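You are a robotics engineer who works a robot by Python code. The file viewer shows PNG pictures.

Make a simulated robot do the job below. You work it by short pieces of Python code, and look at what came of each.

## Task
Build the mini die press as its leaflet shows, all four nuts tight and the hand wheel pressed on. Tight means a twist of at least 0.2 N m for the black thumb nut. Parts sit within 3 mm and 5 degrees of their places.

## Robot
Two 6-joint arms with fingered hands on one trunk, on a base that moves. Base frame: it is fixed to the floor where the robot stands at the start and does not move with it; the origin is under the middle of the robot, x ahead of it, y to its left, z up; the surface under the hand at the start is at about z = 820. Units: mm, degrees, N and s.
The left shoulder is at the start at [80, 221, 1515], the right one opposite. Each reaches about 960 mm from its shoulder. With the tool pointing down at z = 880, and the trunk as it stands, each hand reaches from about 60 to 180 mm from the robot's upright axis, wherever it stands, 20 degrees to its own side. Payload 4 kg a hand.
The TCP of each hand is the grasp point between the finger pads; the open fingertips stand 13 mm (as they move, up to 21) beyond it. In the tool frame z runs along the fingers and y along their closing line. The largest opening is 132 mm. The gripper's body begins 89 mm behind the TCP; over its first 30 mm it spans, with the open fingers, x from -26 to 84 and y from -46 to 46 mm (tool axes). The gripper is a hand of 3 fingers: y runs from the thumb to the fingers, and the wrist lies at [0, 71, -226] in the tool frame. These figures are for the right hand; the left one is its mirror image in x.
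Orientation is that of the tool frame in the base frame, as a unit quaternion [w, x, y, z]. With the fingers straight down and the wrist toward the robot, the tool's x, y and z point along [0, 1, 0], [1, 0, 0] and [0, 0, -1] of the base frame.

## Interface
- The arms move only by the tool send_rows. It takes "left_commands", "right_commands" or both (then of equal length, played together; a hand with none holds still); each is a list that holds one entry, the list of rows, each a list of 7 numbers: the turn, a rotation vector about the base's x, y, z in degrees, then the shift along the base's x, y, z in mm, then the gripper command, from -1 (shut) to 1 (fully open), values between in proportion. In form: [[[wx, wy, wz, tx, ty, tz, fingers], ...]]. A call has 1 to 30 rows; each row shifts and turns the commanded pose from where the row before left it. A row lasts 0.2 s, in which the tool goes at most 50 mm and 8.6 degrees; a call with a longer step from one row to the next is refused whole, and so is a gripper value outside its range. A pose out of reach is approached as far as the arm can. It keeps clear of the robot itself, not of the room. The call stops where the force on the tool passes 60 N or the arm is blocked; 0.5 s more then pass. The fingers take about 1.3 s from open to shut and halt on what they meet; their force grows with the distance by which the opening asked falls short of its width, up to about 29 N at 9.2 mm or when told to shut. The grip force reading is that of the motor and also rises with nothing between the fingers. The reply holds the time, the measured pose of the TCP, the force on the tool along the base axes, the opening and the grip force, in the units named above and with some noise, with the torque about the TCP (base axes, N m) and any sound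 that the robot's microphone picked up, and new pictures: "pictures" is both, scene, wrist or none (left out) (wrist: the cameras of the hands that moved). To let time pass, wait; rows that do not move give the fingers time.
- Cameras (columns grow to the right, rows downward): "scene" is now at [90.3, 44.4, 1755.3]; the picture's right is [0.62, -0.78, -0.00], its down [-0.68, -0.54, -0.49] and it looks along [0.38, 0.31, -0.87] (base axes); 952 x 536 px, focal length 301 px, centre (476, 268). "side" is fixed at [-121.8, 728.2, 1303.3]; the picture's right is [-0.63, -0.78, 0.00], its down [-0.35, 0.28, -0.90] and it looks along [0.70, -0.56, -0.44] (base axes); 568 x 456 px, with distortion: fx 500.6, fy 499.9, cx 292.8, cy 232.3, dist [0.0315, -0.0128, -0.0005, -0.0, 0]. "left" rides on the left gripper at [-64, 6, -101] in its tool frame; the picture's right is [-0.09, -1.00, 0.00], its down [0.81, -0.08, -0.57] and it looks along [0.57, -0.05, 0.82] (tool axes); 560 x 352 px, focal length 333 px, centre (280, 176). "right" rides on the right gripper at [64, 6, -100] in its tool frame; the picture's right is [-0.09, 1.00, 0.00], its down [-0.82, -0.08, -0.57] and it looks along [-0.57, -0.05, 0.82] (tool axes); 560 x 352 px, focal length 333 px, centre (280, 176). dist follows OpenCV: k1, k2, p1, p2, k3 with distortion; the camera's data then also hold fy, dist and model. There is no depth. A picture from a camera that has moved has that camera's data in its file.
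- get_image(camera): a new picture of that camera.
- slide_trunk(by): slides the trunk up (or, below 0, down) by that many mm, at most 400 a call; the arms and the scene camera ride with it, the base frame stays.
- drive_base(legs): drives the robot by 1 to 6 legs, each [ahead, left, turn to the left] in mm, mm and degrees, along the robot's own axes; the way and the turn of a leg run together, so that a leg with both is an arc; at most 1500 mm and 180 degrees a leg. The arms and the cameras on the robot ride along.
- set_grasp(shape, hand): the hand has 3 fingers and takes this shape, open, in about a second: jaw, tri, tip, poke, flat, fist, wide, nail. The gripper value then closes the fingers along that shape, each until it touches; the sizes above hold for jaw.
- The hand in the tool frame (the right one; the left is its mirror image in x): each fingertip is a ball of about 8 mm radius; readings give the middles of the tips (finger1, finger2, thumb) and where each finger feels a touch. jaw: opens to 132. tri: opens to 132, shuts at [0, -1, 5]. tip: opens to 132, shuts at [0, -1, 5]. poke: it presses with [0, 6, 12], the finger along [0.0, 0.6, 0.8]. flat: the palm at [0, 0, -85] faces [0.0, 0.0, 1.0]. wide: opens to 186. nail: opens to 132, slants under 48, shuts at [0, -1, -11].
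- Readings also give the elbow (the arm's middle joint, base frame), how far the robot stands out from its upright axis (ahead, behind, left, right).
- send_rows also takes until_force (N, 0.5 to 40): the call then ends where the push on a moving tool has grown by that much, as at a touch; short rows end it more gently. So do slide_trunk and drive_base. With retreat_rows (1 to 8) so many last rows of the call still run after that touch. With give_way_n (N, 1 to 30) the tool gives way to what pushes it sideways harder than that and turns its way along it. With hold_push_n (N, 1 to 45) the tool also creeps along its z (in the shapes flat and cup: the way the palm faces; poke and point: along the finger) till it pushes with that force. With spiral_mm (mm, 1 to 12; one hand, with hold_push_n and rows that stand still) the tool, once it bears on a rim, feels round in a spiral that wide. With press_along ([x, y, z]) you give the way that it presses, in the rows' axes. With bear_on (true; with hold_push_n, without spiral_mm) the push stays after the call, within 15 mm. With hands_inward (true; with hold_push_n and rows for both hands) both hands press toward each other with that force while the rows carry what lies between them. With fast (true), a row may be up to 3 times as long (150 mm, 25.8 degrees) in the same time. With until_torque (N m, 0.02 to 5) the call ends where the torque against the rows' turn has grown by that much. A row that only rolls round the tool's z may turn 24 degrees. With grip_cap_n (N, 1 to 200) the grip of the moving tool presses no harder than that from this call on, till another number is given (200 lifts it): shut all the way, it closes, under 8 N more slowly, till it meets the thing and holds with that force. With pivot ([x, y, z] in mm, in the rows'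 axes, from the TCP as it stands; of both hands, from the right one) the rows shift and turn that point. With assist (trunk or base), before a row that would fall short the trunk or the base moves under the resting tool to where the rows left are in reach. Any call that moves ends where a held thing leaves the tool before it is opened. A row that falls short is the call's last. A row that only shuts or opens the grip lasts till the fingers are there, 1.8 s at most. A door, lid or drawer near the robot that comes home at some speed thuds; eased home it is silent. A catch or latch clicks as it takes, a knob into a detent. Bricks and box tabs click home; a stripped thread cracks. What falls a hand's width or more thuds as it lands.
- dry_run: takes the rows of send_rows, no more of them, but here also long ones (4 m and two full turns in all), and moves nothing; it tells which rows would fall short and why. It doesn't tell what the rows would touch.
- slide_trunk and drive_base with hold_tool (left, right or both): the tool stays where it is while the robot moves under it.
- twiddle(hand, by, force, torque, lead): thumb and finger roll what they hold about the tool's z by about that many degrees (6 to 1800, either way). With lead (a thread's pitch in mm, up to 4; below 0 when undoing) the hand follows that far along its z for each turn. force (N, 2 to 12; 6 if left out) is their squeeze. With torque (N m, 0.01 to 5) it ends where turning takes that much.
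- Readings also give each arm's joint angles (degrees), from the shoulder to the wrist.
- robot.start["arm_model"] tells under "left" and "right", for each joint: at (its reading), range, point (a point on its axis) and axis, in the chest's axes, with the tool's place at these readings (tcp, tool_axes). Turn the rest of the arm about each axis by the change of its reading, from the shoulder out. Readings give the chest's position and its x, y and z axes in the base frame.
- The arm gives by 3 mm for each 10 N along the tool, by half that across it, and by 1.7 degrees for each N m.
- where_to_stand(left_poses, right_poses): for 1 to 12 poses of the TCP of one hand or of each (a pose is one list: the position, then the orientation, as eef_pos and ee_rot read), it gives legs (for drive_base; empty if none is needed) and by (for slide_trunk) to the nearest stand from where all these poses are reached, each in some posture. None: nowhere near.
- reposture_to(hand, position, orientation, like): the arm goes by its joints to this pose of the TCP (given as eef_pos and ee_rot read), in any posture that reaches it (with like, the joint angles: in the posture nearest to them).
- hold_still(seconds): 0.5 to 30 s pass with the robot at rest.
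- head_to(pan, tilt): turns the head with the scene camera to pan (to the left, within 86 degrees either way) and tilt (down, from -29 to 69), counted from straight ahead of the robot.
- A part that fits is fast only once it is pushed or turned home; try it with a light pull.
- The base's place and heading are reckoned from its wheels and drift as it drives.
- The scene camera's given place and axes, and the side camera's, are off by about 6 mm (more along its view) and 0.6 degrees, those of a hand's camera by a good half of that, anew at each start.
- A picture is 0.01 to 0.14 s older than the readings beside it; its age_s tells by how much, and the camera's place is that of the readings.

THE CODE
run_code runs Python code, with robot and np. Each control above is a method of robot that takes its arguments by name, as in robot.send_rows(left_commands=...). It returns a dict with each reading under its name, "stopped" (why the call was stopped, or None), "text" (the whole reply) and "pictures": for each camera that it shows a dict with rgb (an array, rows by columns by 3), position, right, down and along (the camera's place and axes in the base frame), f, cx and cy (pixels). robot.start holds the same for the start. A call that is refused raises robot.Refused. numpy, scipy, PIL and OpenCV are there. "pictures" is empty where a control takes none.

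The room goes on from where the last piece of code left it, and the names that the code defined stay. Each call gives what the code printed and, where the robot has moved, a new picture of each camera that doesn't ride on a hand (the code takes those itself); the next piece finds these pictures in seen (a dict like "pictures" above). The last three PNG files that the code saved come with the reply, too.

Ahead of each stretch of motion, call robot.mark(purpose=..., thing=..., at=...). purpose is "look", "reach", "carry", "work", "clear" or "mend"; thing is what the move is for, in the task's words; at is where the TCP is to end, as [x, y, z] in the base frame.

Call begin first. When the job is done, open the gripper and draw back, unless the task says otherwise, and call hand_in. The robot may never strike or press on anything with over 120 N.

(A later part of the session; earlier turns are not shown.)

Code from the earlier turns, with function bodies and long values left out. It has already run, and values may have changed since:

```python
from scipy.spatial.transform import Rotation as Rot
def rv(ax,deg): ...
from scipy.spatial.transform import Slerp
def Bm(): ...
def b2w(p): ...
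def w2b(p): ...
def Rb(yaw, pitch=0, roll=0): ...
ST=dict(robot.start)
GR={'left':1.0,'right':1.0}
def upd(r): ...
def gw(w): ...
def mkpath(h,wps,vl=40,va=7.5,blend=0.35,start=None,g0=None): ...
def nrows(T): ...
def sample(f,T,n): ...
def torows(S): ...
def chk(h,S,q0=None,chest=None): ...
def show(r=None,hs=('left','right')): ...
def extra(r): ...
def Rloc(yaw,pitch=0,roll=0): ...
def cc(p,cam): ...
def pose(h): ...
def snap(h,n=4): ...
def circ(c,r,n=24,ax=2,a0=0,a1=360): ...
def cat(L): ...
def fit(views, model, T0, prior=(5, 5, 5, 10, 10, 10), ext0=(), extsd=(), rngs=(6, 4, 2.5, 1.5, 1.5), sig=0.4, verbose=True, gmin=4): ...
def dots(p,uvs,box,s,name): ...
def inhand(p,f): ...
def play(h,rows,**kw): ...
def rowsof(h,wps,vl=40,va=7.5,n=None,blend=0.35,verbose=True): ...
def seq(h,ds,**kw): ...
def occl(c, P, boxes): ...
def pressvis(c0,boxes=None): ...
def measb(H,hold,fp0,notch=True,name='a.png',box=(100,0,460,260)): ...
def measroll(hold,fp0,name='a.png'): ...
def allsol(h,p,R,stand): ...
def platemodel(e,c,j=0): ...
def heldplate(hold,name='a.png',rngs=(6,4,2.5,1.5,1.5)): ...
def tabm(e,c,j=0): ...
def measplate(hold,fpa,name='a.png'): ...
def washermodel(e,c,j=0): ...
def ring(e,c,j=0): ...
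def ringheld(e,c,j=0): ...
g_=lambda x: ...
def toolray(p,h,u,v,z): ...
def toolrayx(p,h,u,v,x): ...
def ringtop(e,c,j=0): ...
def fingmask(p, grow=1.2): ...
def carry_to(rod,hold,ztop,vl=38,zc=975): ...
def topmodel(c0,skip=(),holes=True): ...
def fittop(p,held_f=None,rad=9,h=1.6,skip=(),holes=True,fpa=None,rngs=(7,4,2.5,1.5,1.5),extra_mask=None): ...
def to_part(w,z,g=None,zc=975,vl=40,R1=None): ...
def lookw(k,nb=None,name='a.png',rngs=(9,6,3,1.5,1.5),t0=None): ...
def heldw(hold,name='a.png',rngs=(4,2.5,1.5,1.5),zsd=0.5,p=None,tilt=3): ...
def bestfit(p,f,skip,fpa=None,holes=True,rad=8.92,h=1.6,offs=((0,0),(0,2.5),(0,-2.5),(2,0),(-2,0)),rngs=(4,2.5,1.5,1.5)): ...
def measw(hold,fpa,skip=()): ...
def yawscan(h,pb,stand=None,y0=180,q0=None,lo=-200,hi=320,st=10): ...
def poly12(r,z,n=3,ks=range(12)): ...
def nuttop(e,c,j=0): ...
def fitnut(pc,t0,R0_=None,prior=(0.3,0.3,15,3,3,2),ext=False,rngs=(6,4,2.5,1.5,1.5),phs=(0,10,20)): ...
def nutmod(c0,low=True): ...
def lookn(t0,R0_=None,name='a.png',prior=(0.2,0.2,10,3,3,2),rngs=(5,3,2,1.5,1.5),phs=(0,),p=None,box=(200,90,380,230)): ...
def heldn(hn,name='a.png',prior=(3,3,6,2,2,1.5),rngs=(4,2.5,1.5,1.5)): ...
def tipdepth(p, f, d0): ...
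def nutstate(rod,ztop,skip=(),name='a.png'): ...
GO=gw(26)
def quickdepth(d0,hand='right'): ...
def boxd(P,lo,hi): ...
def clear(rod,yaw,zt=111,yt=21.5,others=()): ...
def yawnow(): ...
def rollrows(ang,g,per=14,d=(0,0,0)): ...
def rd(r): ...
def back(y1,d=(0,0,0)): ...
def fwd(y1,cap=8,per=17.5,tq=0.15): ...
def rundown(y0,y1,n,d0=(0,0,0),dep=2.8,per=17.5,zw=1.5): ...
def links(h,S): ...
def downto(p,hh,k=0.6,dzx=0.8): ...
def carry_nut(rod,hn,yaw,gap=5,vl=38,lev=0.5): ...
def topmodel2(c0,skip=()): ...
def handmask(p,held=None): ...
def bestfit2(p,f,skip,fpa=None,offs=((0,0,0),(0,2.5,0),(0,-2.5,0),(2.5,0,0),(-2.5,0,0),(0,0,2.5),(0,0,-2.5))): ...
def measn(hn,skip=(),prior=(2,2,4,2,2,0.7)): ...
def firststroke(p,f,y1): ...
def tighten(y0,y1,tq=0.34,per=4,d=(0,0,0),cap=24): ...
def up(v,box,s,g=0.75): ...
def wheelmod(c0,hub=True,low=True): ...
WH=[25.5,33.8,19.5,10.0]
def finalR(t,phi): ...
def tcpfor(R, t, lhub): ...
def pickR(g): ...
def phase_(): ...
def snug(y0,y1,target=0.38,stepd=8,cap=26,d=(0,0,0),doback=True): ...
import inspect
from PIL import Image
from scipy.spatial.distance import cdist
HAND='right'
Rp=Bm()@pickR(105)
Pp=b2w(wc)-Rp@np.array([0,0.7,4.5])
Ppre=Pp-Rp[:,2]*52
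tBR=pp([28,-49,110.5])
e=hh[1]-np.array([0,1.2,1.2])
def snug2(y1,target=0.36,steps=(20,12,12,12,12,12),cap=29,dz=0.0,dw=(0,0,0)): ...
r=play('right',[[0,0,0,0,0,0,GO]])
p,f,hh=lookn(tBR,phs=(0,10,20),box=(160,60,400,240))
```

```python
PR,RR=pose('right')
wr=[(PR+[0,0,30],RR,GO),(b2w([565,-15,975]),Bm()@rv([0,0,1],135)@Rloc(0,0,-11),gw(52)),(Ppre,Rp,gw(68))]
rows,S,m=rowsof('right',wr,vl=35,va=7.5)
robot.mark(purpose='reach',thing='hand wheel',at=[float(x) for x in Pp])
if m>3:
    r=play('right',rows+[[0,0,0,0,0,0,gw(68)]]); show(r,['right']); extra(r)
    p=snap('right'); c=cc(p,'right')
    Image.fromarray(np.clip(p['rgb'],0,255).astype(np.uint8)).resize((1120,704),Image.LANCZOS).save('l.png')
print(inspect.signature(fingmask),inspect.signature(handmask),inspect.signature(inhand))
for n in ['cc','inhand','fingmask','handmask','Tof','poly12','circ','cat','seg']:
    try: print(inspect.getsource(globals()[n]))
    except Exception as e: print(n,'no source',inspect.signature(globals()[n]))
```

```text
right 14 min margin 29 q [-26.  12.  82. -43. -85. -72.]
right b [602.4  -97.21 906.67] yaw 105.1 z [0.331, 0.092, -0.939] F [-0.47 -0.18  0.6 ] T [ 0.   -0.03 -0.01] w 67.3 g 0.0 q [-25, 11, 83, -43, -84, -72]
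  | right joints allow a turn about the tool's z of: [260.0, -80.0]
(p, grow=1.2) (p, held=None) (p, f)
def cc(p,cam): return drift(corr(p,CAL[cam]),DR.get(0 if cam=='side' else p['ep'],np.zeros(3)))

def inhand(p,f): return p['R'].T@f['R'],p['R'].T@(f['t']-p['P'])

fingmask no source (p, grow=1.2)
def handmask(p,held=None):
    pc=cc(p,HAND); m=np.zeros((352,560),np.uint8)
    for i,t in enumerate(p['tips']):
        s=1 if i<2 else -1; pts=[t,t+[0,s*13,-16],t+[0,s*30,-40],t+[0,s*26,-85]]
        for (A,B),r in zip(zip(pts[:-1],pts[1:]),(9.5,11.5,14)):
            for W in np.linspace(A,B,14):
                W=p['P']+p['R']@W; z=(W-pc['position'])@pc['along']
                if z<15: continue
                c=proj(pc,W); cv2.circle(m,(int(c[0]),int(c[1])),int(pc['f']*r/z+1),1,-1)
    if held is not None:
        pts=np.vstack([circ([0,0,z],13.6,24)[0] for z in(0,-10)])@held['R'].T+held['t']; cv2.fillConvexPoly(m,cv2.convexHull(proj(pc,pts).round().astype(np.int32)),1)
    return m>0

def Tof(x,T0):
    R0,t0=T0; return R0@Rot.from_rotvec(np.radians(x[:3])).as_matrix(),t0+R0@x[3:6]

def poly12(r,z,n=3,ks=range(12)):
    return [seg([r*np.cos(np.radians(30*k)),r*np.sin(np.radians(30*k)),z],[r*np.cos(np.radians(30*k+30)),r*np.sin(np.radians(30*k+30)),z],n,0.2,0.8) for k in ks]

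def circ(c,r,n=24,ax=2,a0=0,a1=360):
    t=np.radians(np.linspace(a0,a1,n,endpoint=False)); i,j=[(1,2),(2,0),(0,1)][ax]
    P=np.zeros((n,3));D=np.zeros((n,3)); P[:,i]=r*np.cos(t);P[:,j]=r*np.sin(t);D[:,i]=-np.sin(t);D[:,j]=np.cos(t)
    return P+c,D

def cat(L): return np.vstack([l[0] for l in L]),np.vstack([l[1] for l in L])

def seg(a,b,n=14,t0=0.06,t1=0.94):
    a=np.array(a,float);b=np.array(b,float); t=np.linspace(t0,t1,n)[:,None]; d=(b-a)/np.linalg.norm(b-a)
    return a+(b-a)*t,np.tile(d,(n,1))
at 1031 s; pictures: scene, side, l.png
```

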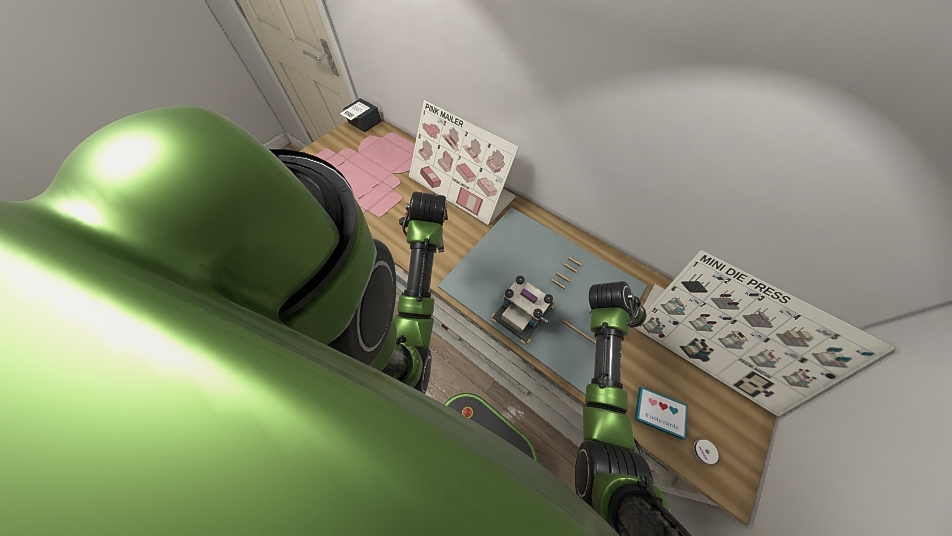

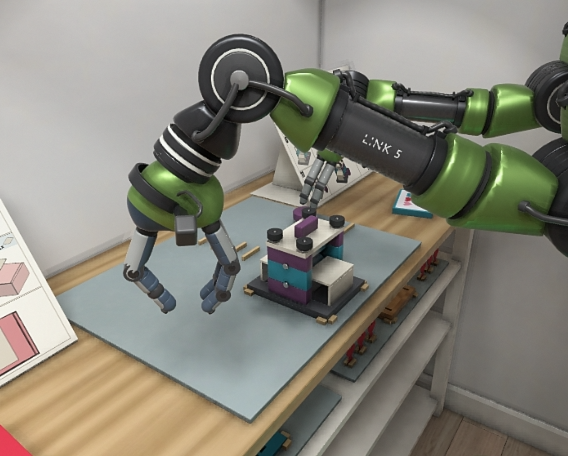

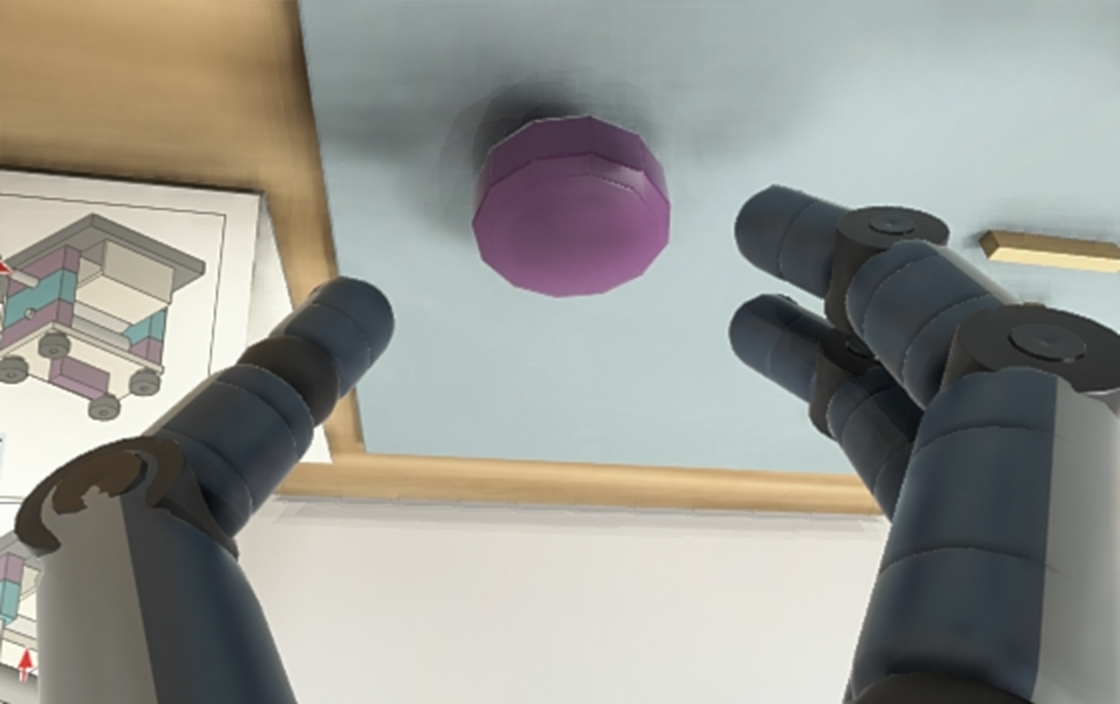

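```python
pw0=p
c=cc(p,'right'); c['mask']=handmask(p)
T0=(Bm(),b2w([622.5,-88,827.7]))
c0=T0[0].T@(c['position']-T0[1])
fw=fit(c,wheelmod(c0,hub=False),T0,prior=(0.2,0.2,8,5,5,3),rngs=(8,5,3,2,1.5,1.5))
print(w2b(fw['t']),inhand(p,fw)[1])
dots(c,fw['uv'][0],(210,30,360,170),8,'a.png')
cen=fw['t']+fw['R']@[0,0,26.65]; print('centre in hand',p['R'].T@(cen-p['P']))
```

```text
fit n 85 med 0.17 inl 0.8 x [ 0.1   0.45  0.33  0.79 -1.86  0.98] sd [0.2  0.22 0.8  0.35 0.14 0.27]
[623.29 -89.86 828.68] [ 6.05  1.41 80.84]
centre in hand [-3.28  1.4  55.87]
at 1031 s; pictures: a.png
```

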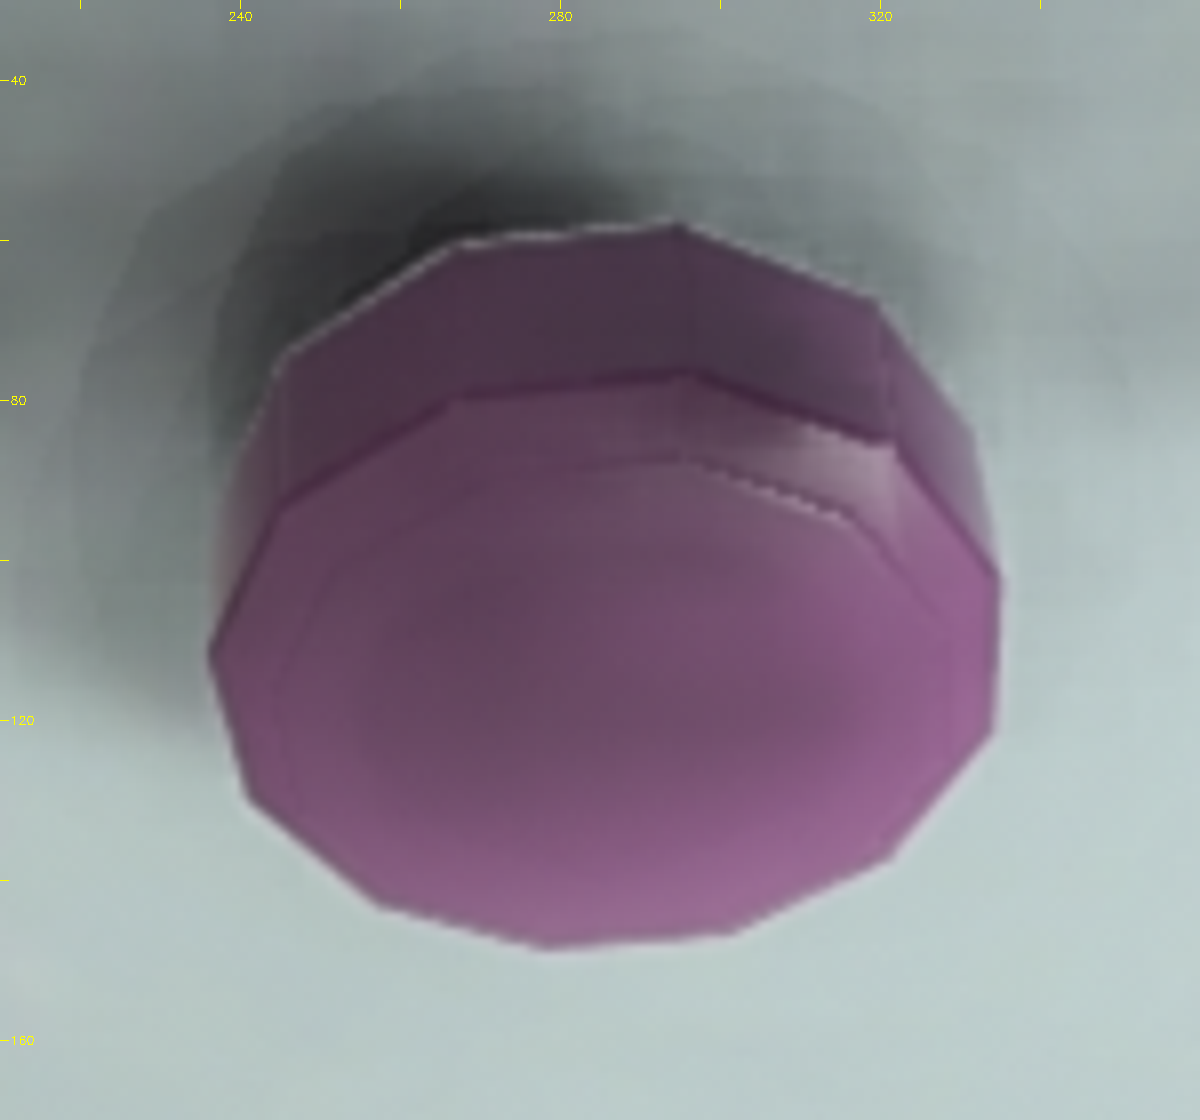

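```python
WT=np.array([0,0.7,5.0])
d=p['R']@(p['R'].T@(cen-p['P'])-WT); db=w2b(d); print(db)
zt=Bm().T@p['R'][:,2]; al=(db@zt)*zt; lat=db-al
g=gw(62); GR['right']=g
seq('right',[al*0.2+lat*0.5,al*0.35+lat*0.35,al*0.25,al*0.13,al*0.07,[0,0,0]])
def lookw2(T0,prior=(0.2,0.2,8,5,5,3),rngs=(8,5,3,2,1.5,1.5),box=(160,40,420,260),hub=False,name='a.png',p=None):
    p=p or snap('right'); c=cc(p,'right'); c['mask']=handmask(p)
    c0=T0[0].T@(c['position']-T0[1])
    f=fit(c,wheelmod(c0,hub=hub),T0,prior=prior,rngs=rngs)
    Rh,th=inhand(p,f); cen=th+Rh@[0,0,26.65]
    print('hub',w2b(f['t']),'axis',w2b(f['R'][:,2]).round(3).tolist(),'| in hand centre',cen,'axis',Rh[:,2].round(3).tolist(),'tilt %.1f'%np.degrees(np.arctan2(-Rh[0,2],-Rh[2,2])))
    dots(c,f['uv'],box,5,name)
    return p,f,cen
p,fw1,cen_h=lookw2((fw['R'],fw['t']))
```

```text
[ 19.63   6.17 -46.65]
right b [622.45 -88.82 861.03] yaw 105.1 z [0.33, 0.09, -0.94] F [-0.26 -0.55  0.3 ] T [ 0.01  0.01 -0.01] w 61.7 g 0.2 q [-25, 16, 69, -44, -78, -66]
  | right joints allow a turn about the tool's z of: [260.0, -80.0]
fit n 85 med 0.33 inl 0.82 x [-0.07 -1.48  0.62  0.19  0.99  0.09] sd [0.18 0.17 0.67 0.23 0.11 0.14]
hub [623.47 -88.87 828.77] axis [-0.018, -0.001, 1.0] | in hand centre [ 1.45 -0.21  5.45] axis [-0.325, 0.005, -0.946] tilt 19.0
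at 1032 s; pictures: scene, side, a.png
```

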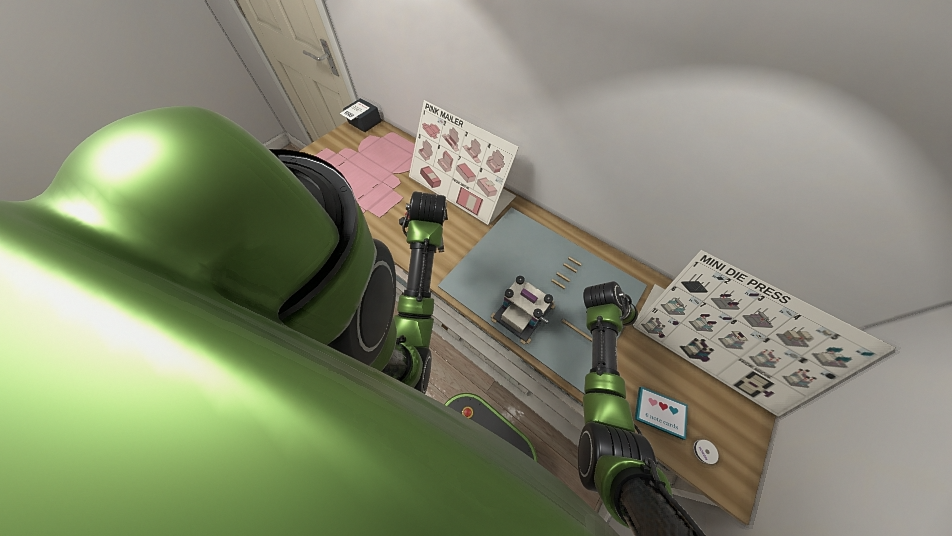

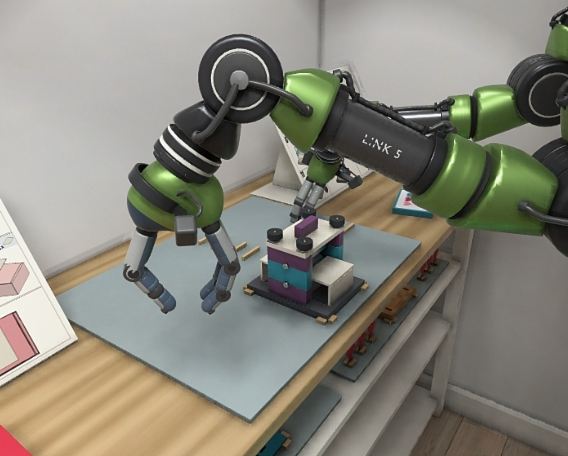

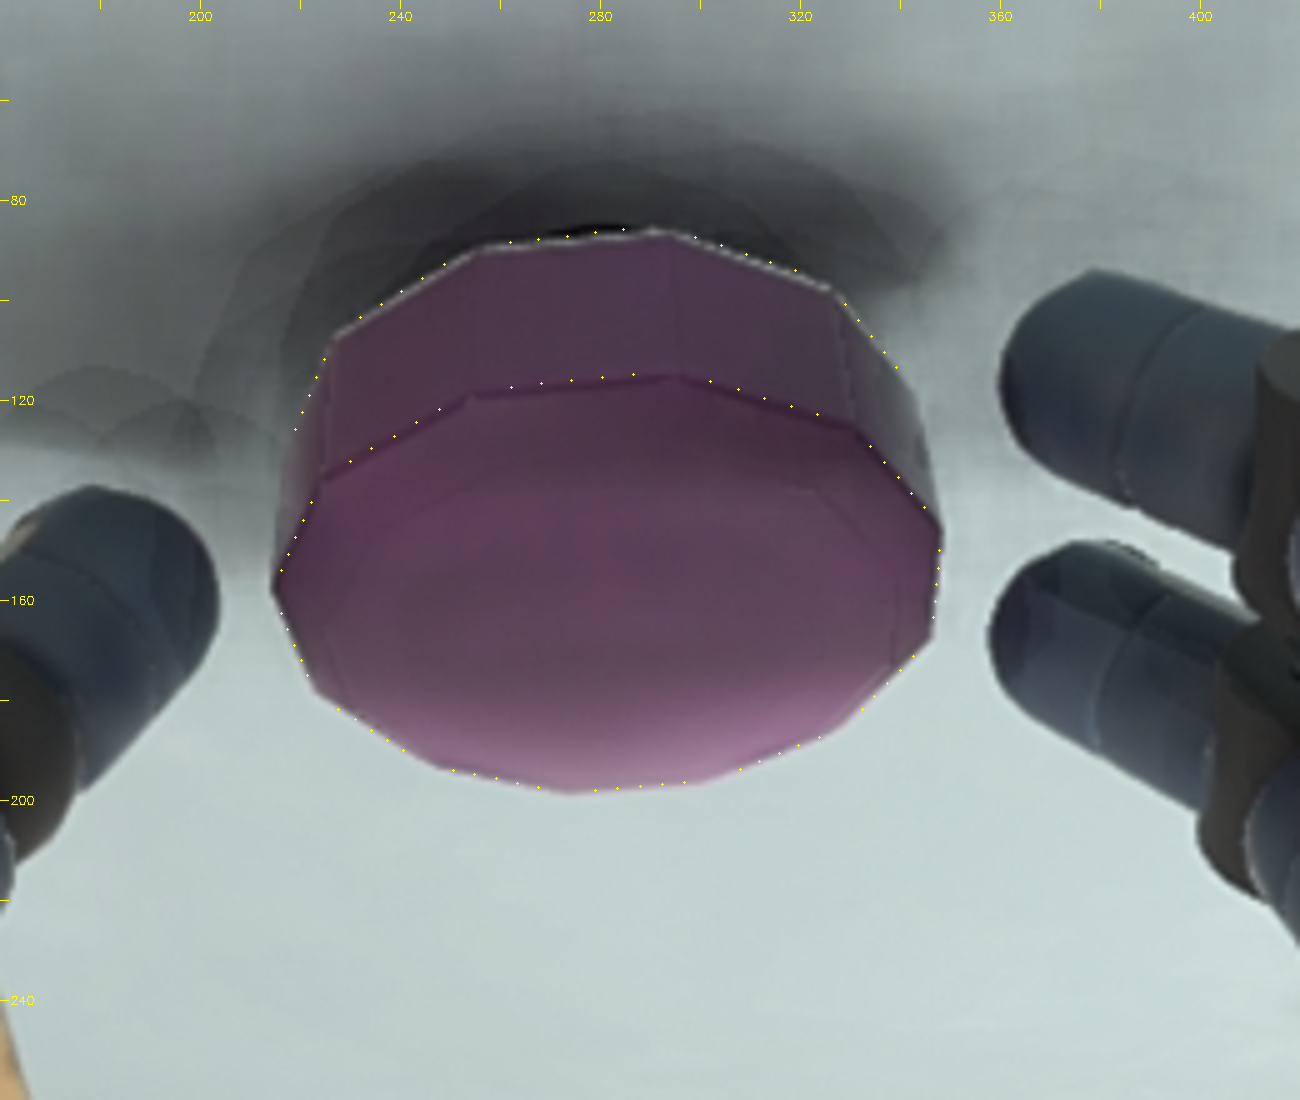

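```python
pw1=p
def wheelmod2(c0,hub=False):
    vis=[k for k in range(12) if np.cos(np.radians(30*k+15))*c0[0]+np.sin(np.radians(30*k+15))*c0[1]>32]
    an=np.degrees(np.arctan2(c0[1],c0[0]))
    def m(e,c,j=0):
        Rw,z1,z2,rh=e if len(e) else WH
        E=poly12(Rw,z1,7)+poly12(Rw,z2,7,vis)
        if hub: E+=[circ([0,0,0],rh,14,2,an-55,an+63)]
        return cat(E)
    return m
for pv in (pw0,pw1):
    c=cc(pv,'right'); c['mask']=handmask(pv)
    T0=(Bm(),b2w([623.3,-89.3,827.7])); c0=T0[0].T@(c['position']-T0[1])
    f=fit(c,wheelmod2(c0),T0,prior=(0.02,0.02,3,5,5,0.6),ext0=WH,extsd=(1,0.01,3,0.01),rngs=(5,3,2,1.5,1.5))
    Rh,th=inhand(pv,f); print(f['ext'],w2b(f['t']),th+Rh@[0,0,(f['ext'][1]+f['ext'][2])/2],Rh[:,2].round(4).tolist())
dots(c,f['uv'],(190,70,370,210),8,'a.png')
print(ST['right_fingertips'])
```

```text
fit n 119 med 0.18 inl 0.78 x [ 0.    0.    0.19  1.17 -0.41  0.02 25.58 33.8  18.64 10.  ] sd [0.02 0.02 0.69 0.58 0.14 0.59 0.13 0.01 0.18 0.01]
[25.58 33.8  18.64 10.  ] [624.47 -89.71 827.72] [-3.74  1.32 57.51] [-0.3435, 0.0032, -0.9391]
fit n 119 med 0.29 inl 0.7 x [-0.   -0.01  0.7   0.66  0.57  0.06 25.96 33.8  19.7  10.  ] sd [0.02 0.02 0.57 0.77 0.16 0.59 0.2  0.01 0.14 0.01]
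[25.96 33.8  19.7  10.  ] [623.96 -88.73 827.76] [ 0.84 -0.32  6.63] [-0.3419, 0.0014, -0.9397]
[[12.3, 39.3, 4.9], [-12.2, 38.4, 5.4], [0.9, -40.3, 3.5]]
at 1032 s; pictures: a.png
```

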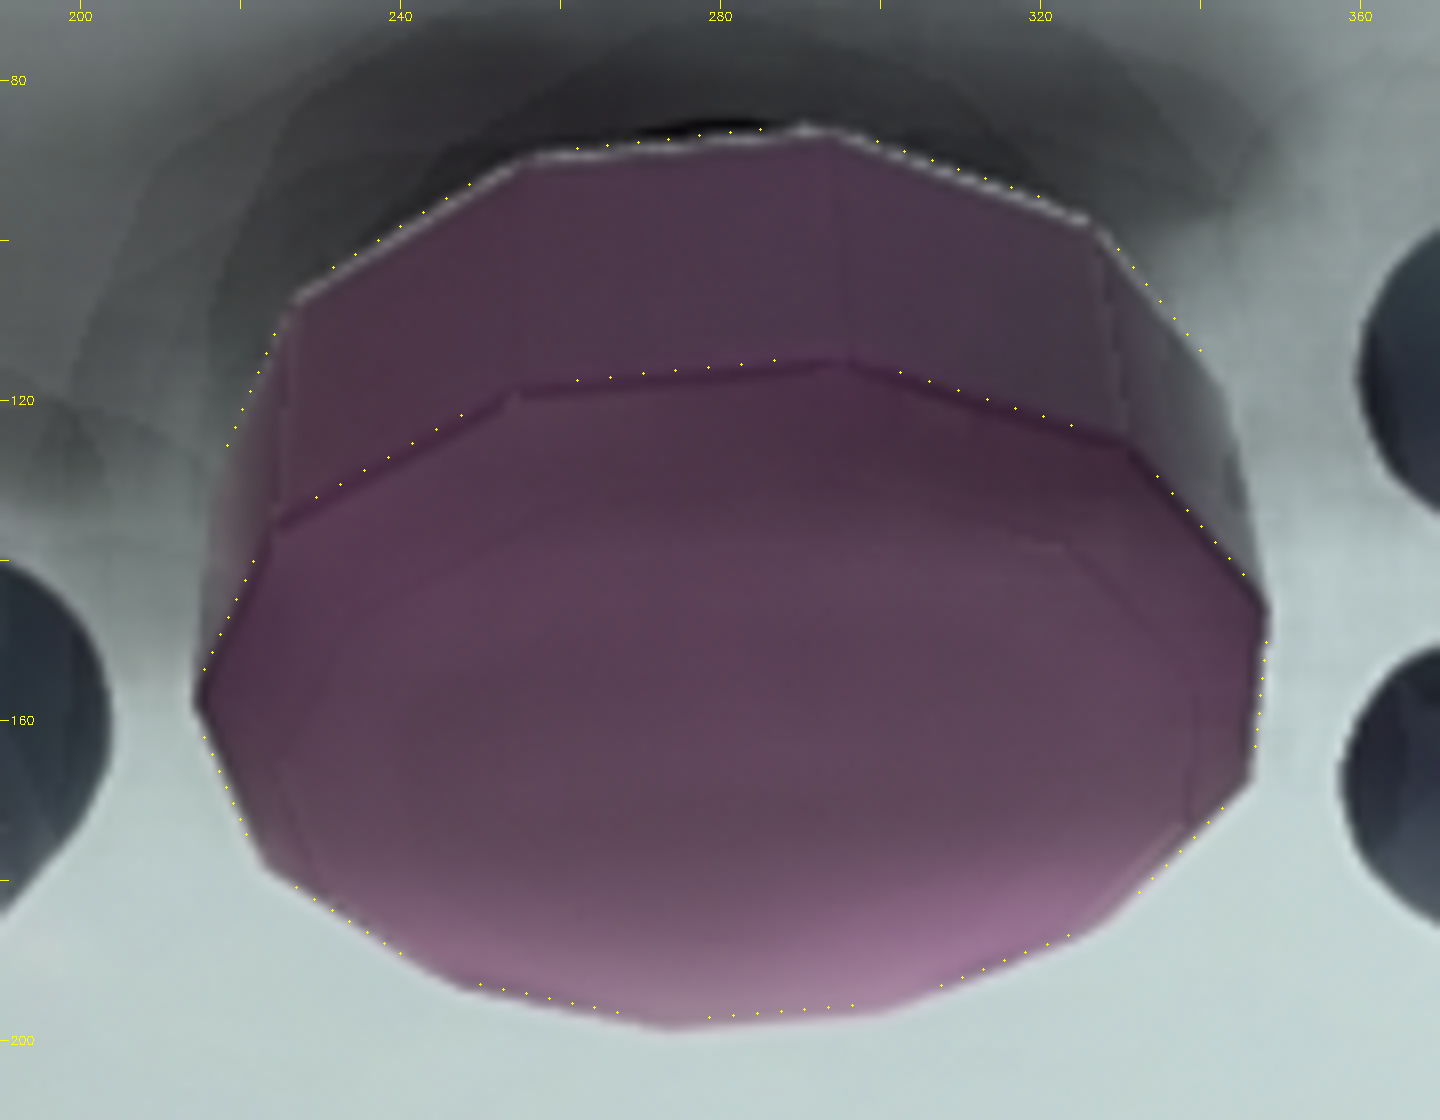

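```python
dw=0.7*(p['R']@np.array([1.0,-0.9,1.4]))
r=play('right',[[0,0,0,*map(float,dw),gw(54)],[0,0,0,0,0,0,-1]],grip_cap_n=6); show(r,['right']); extra(r)
r=play('right',[[0,0,0,0,0,0,-1]],grip_cap_n=16); show(r,['right']); extra(r); print(r['right_fingertips'])
def wheelmod3(c0,hub=False):
    dirs=lambda k: np.cos(np.radians(30*k+15))*c0[0]+np.sin(np.radians(30*k+15))*c0[1]
    rho=np.hypot(c0[0],c0[1])
    vis=[k for k in range(12) if dirs(k)>32]
    near=[k for k in range(12) if dirs(k)>-0.6*rho]
    far=[k for k in range(12) if dirs(k)<=-0.6*rho]
    an=np.degrees(np.arctan2(c0[1],c0[0]))
    def m(e,c,j=0):
        Rw,z1,z2,zf=e if len(e) else WH3
        E=poly12(Rw,z1,7,near)+poly12(Rw,z2,7,vis)+poly12(Rw,zf,7,far)
        if hub: E+=[circ([0,0,0],10,14,2,an-25,an+28)]
        return cat(E)
    return m
c=cc(pw1,'right'); c['mask']=handmask(pw1)
T0=(Bm(),b2w([623.3,-89.3,827.7])); c0=T0[0].T@(c['position']-T0[1])
f=fit(c,wheelmod3(c0),T0,prior=(0.02,0.02,3,5,5,1),ext0=[25.5,33.8,19.5,34.3],extsd=(0.01,0.01,3,2),rngs=(5,3,2,1.5,1.5))
WH3=f['ext']; Rh,th=inhand(pw1,f); print(WH3,w2b(f['t']),th+Rh@[0,0,26.65])
def lookw2(T0,prior=(4,4,6,3,3,3),rngs=(6,4,3,2,1.5,1.5),box=(180,50,400,220),hub=False,name='a.png',p=None):
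    p=p or snap('right'); c=cc(p,'right'); c['mask']=handmask(p)
    if T0[2:]: T0=(p['R']@T0[0],p['P']+p['R']@T0[1])
    c0=T0[0].T@(c['position']-T0[1])
    f=fit(c,wheelmod3(c0,hub=hub),T0,prior=prior,rngs=rngs)
    Rh,th=inhand(p,f); cen=th+Rh@[0,0,26.65]
    print('hub',w2b(f['t']),'axis',w2b(f['R'][:,2]).round(3).tolist(),'| in hand centre',cen,'hub',th,'tilt %.1f side %.1f'%(np.degrees(np.arctan2(-Rh[0,2],-Rh[2,2])),np.degrees(np.arcsin(Rh[1,2]))))
    dots(c,f['uv'],box,6,name)
    return p,f,(Rh,th,'h')
_=lookw2((f['R'],f['t']),p=pw1)
p,fw2,HW=lookw2((f['R'],f['t']))
```

```text
right b [622.75 -90.92 859.42] yaw 105.0 z [0.329, 0.09, -0.94] F [-0.57 -0.88 -0.6 ] T [-0.    0.03  0.03] w 46.5 g 6.1 q [-25, 16, 68, -44, -77, -66]
  | right_touch: [[9.9, 24.5, 5.9], [-9.5, 25.4, 4.0], [-1.2, -25.6, 4.4]]
  | right joints allow a turn about the tool's z of: [260.0, -80.0]
right b [622.66 -90.89 859.32] yaw 105.0 z [0.329, 0.09, -0.94] F [-0.11 -0.38  0.  ] T [0.02 0.01 0.01] w 45.4 g 15.3 q [-25, 16, 68, -44, -77, -66]
  | right_touch: [[10.0, 26.1, 5.3], [-8.5, 26.2, 3.9], [-0.6, -23.9, 3.9]]
  | right joints allow a turn about the tool's z of: [260.0, -80.0]
[[11.6, 31.2, 5.0], [-11.6, 31.3, 4.8], [0.5, -29.6, 3.3]]
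fit n 119 med 0.17 inl 0.86 x [-0.   -0.    0.59 -0.99  0.24  1.27 25.5  33.8  19.96 34.41] sd [0.02 0.02 0.53 0.13 0.05 0.11 0.01 0.01 0.09 0.08]
[25.5  33.8  19.96 34.41] [622.31 -89.06 828.97] [ 2.03 -0.21  5.02]
fit n 119 med 0.16 inl 0.87 x [-0.16 -0.04 -0.05  0.02 -0.09 -0.  ] sd [0.15 0.13 0.53 0.18 0.09 0.11]
hub [622.33 -89.15 828.96] axis [-0.001, 0.003, 1.0] | in hand centre [ 2.04 -0.22  5.02] hub [11.16 -0.34 30.06] tilt 20.0 side 0.2
fit n 91 med 0.15 inl 0.95 x [-0.71 -0.85  0.44  0.38 -1.37 -0.02] sd [0.17 0.15 0.58 0.24 0.1  0.15]
hub [622.71 -90.43 828.95] axis [-0.015, 0.012, 1.0] | in hand centre [1.4  0.85 3.46] hub [10.2   0.38 28.61] tilt 19.3 side 1.0
at 1035 s; pictures: scene, side, a.png
```

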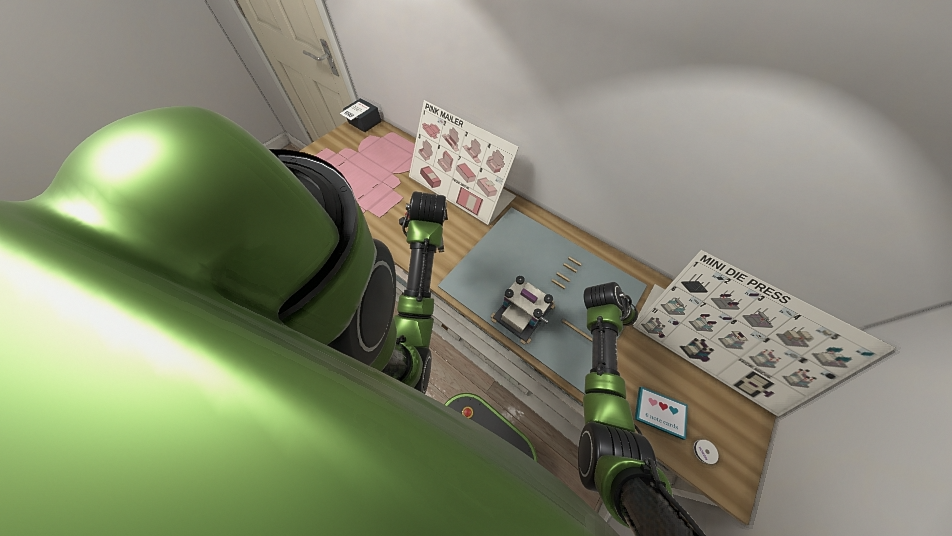

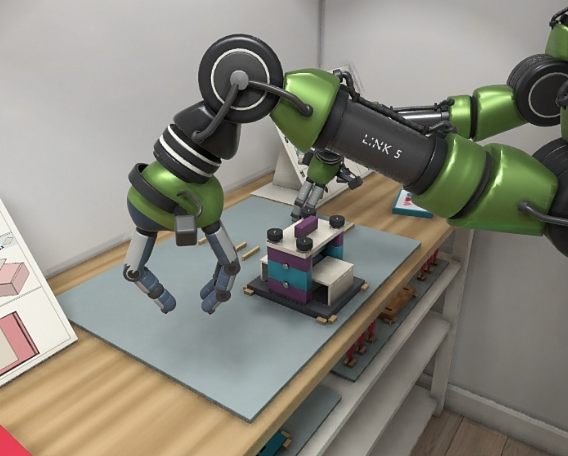

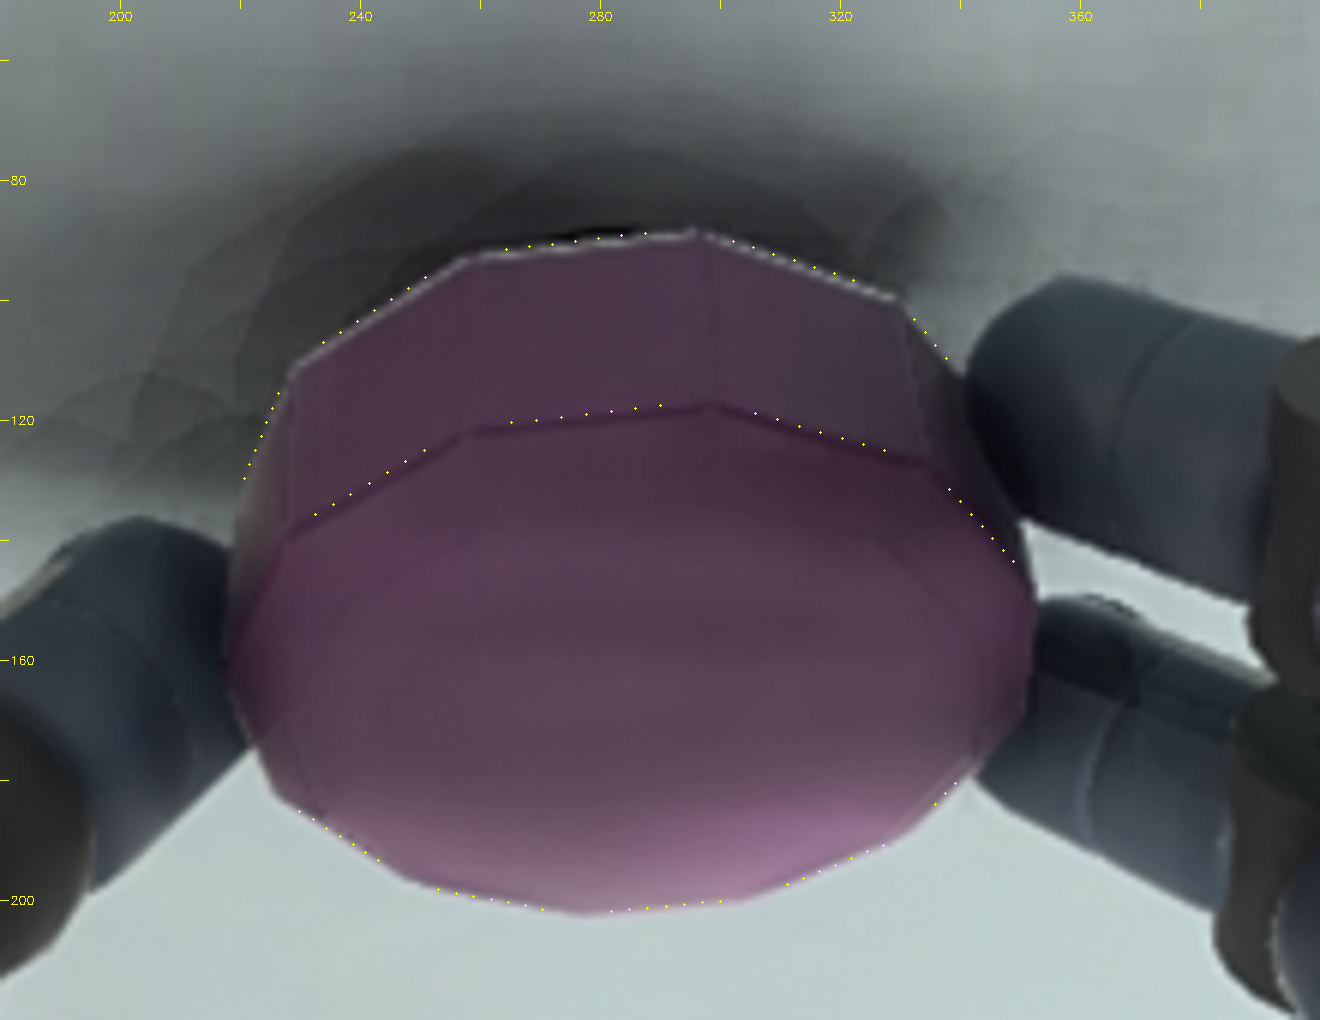

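```python
c=cc(pw1,'right'); c['mask']=handmask(pw1)
T0=(Bm(),b2w([623.3,-89.3,827.7])); c0=T0[0].T@(c['position']-T0[1])
f=fit(c,wheelmod3(c0),T0,prior=(0.02,0.02,3,5,5,3),ext0=[26,34,20,34.6],extsd=(0.01,0.01,3,2),rngs=(5,3,2,1.5,1.5))
WH3=f['ext']; print(WH3,w2b(f['t']))
p,fw2,HW=lookw2((f['R'],f['t']),p=p)
def wheelpose(HW,Rt,hub_w,axis_w):
    a=Rt@HW[0][:,2]; k=np.cross(a,axis_w); s=np.linalg.norm(k)
    Rn=Rot.from_rotvec(k/s*np.arcsin(s)).as_matrix()@Rt if s>1e-9 else Rt
    return hub_w-Rn@HW[1],Rn
Pf,Rf=wheelpose(HW,Bm()@finalR(20,27),b2w([482.4,22,867.7]),b2w([0,-1,0]))
print(w2b(Pf),(Bm().T@Rf).round(3))
PR,RR=pose('right')
sl=Slerp([0,1],Rot.from_matrix([RR,Rf]))
wr=[(PR+[0,0,16],sl(0.04).as_matrix(),-1),(0.5*(PR+Pf)+b2w([0,-10,22]),sl(0.52).as_matrix(),-1),(Pf+b2w([6,-14,5]),sl(0.96).as_matrix(),-1),(Pf,Rf,-1)]
f_,T=mkpath('right',wr,35,7.0); SR=sample(f_,T,nrows(T)); print(chk('right',SR))
body=np.array([[x,y,z] for x in(-26,84) for y in(-46,46) for z in(-89,-119)])
wheelp=np.vstack([circ([0,0,z],r_,24)[0] for z,r_ in((0,10),(20,26),(34,26))])@HW[0].T+HW[1]
for P,R,g in SR:
    print(w2b(P).round(),'body z %.0f'%((body@R.T+P)[:,2].min()),'wrist z %.0f'%((P+R@[0,71,-226])[2]),w2b(P+R@[0,71,-226]).round(),'wheel z %.0f'%((wheelp@R.T+P)[:,2].min()))
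tH=b2w([482.4,120.5,953.5])
wl=[(tH+b2w([-6,60,42]),Rb(192),gw(32)),(tH+b2w([0,0,27]),Rb(184),gw(32))]
f_,T=mkpath('left',wl,35,7.5); SL=sample(f_,T,len(SR)-1); print(chk('left',SL))
print([int(cdist(a,b).min()) for a,b in zip(links('left',SL),links('right',SR))])
```

```text
fit n 119 med 0.18 inl 0.85 x [-0.   -0.    0.64  0.95  0.63 -0.44 26.   34.   19.89 34.62] sd [0.02 0.02 0.54 0.13 0.05 0.12 0.01 0.01 0.09 0.08]
[26.   34.   19.89 34.62] [624.25 -88.67 827.26]
fit n 91 med 0.15 inl 0.95 x [-0.68 -0.85  0.32  0.35 -1.34  0.03] sd [0.17 0.15 0.58 0.25 0.1  0.15]
hub [624.61 -90.   827.29] axis [-0.015, 0.012, 1.0] | in hand centre [0.13 0.75 5.68] hub [ 8.93  0.29 30.83] tilt 19.3 side 1.0
[480.86 -10.04 868.88] [[-0.42  0.89  0.16]
 [ 0.33 -0.02  0.94]
 [ 0.84  0.45 -0.29]]
([38, 35, 31, 28, 25, 22, 19, 17, 15, 13, 12, 11, 10, 10, 10, 11, 11, 12, 13, 14], array([  -3.05,   11.02,   56.59,   50.11, -100.84,  -45.25]))
[623. -91. 859.] body z 914 wrist z 1072 [ 530.  -43. 1072.] wheel z 827
[623. -91. 870.] body z 925 wrist z 1086 [ 537.  -47. 1086.] wheel z 837
[616. -88. 876.] body z 932 wrist z 1100 [ 546.  -57. 1100.] wheel z 843
[608. -85. 878.] body z 933 wrist z 1107 [ 553.  -66. 1107.] wheel z 844
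[599. -81. 879.] body z 935 wrist z 1112 [ 559.  -77. 1112.] wheel z 845
[591. -77. 880.] body z 938 wrist z 1115 [ 565.  -90. 1115.] wheel z 847
[583. -74. 881.] body z 940 wrist z 1116 [ 569. -103. 1116.] wheel z 848
[574. -70. 883.] body z 938 wrist z 1115 [ 573. -116. 1115.] wheel z 850
[566. -66. 884.] body z 932 wrist z 1112 [ 575. -130. 1112.] wheel z 853
[557. -63. 885.] body z 926 wrist z 1106 [ 576. -144. 1106.] wheel z 855
[549. -59. 885.] body z 918 wrist z 1098 [ 575. -158. 1098.] wheel z 856
[540. -54. 884.] body z 910 wrist z 1087 [ 573. -171. 1087.] wheel z 855
[532. -49. 882.] body z 901 wrist z 1074 [ 569. -183. 1074.] wheel z 853
[524. -45. 881.] body z 892 wrist z 1060 [ 563. -195. 1060.] wheel z 851
[515. -40. 879.] body z 884 wrist z 1044 [ 556. -205. 1044.] wheel z 850
[507. -35. 878.] body z 876 wrist z 1027 [ 546. -215. 1027.] wheel z 849
[498. -30. 876.] body z 869 wrist z 1009 [ 535. -223. 1009.] wheel z 848
[490. -26. 874.] body z 862 wrist z 990 [ 522. -230.  990.] wheel z 846
[483. -16. 871.] body z 855 wrist z 973 [ 512. -228.  973.] wheel z 844
[481. -10. 869.] body z 852 wrist z 966 [ 507. -225.  966.] wheel z 842
([7, 6, 6, 6, 6, 7, 7, 7, 7, 8, 8, 8, 8, 9, 9, 9, 10, 10, 10, 10], array([ -14.46,   -7.06,  118.78,  -12.51,  -73.74, -161.73]))
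[401, 403, 407, 411, 415, 419, 422, 417, 394, 371, 349, 326, 304, 282, 261, 239, 218, 198, 179, 171]
at 1035 s; pictures: a.png
```

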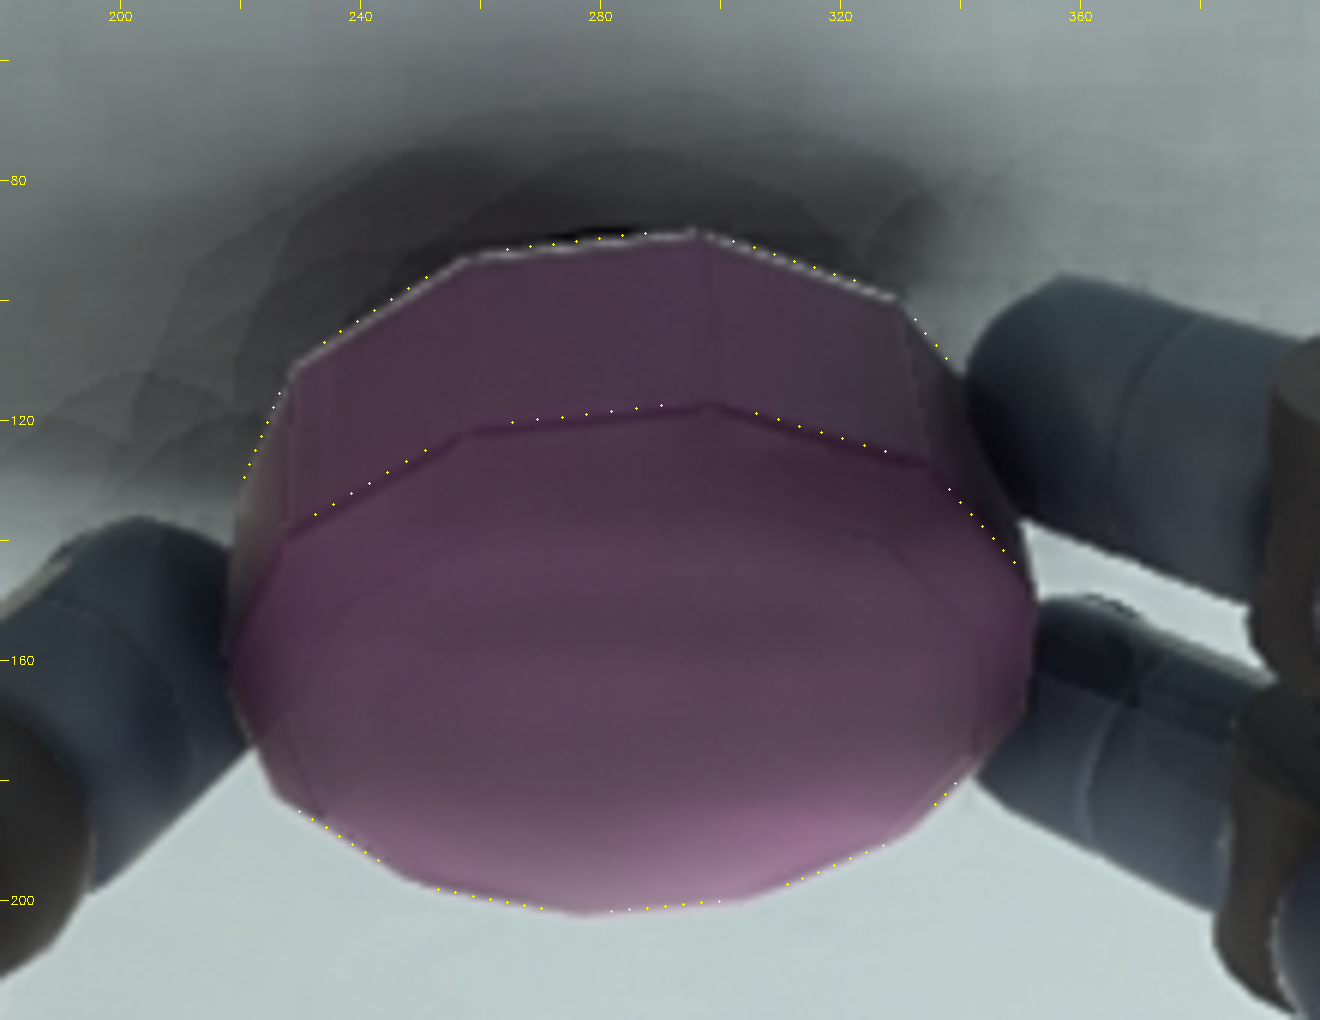

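```python
robot.mark(purpose='carry',thing='hand wheel to the long shaft',at=[float(x) for x in Pf])
rr=torows(SR)+[[0,0,0,0,0,0,-1]]; rl=torows(SL)+[[0,0,0,0,0,0,gw(32)]]
r=upd(robot.send_rows(left_commands=[rl],right_commands=[rr])); GR['left']=gw(32); GR['right']=-1
show(r); extra(r)
p,fw3,HW3=lookw2(HW,box=(150,10,430,230))
pl=snap('left')
Image.fromarray(np.clip(p['rgb'],0,255).astype(np.uint8)).resize((1120,704),Image.LANCZOS).save('r.png')
Image.fromarray(np.clip(pl['rgb'],0,255).astype(np.uint8)).resize((1120,704),Image.LANCZOS).save('l.png')
```

```text
left b [480.89 121.5  979.56] yaw -176.0 z [0.0, -0.004, -1.0] F [ 0.11  0.38 -0.1 ] T [-0.01 -0.01 -0.02] w 32.7 g 0.0 q [-14, -8, 119, -12, -73, -162]
right b [480.86  -9.11 868.11] yaw -1.4 z [0.167, 0.943, -0.289] F [-0.52 -0.37  0.1 ] T [-0.01  0.    0.02] w 45.4 g 16.1 q [-3, 11, 56, 50, -101, -45]
  | right_touch: [[10.1, 24.9, 6.3], [-9.5, 24.7, 3.9], [0.4, -25.0, 4.2]]
  | left joints allow a turn about the tool's z of: [0.0, -80.0]
  | right joints allow a turn about the tool's z of: [60.0, -130.0]
fit n 95 med 0.29 inl 0.8 x [ 0.04 -1.38 -0.08  0.84 -0.17 -0.27] sd [0.23 0.19 0.59 0.24 0.14 0.17]
hub [482.58  23.19 866.04] axis [-0.011, -1.0, 0.024] | in hand centre [0.08 0.51 5.99] hub [ 8.29 -0.08 31.33] tilt 17.9 side 1.3
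at 1040 s; pictures: scene, side, a.png, r.png, l.png
```

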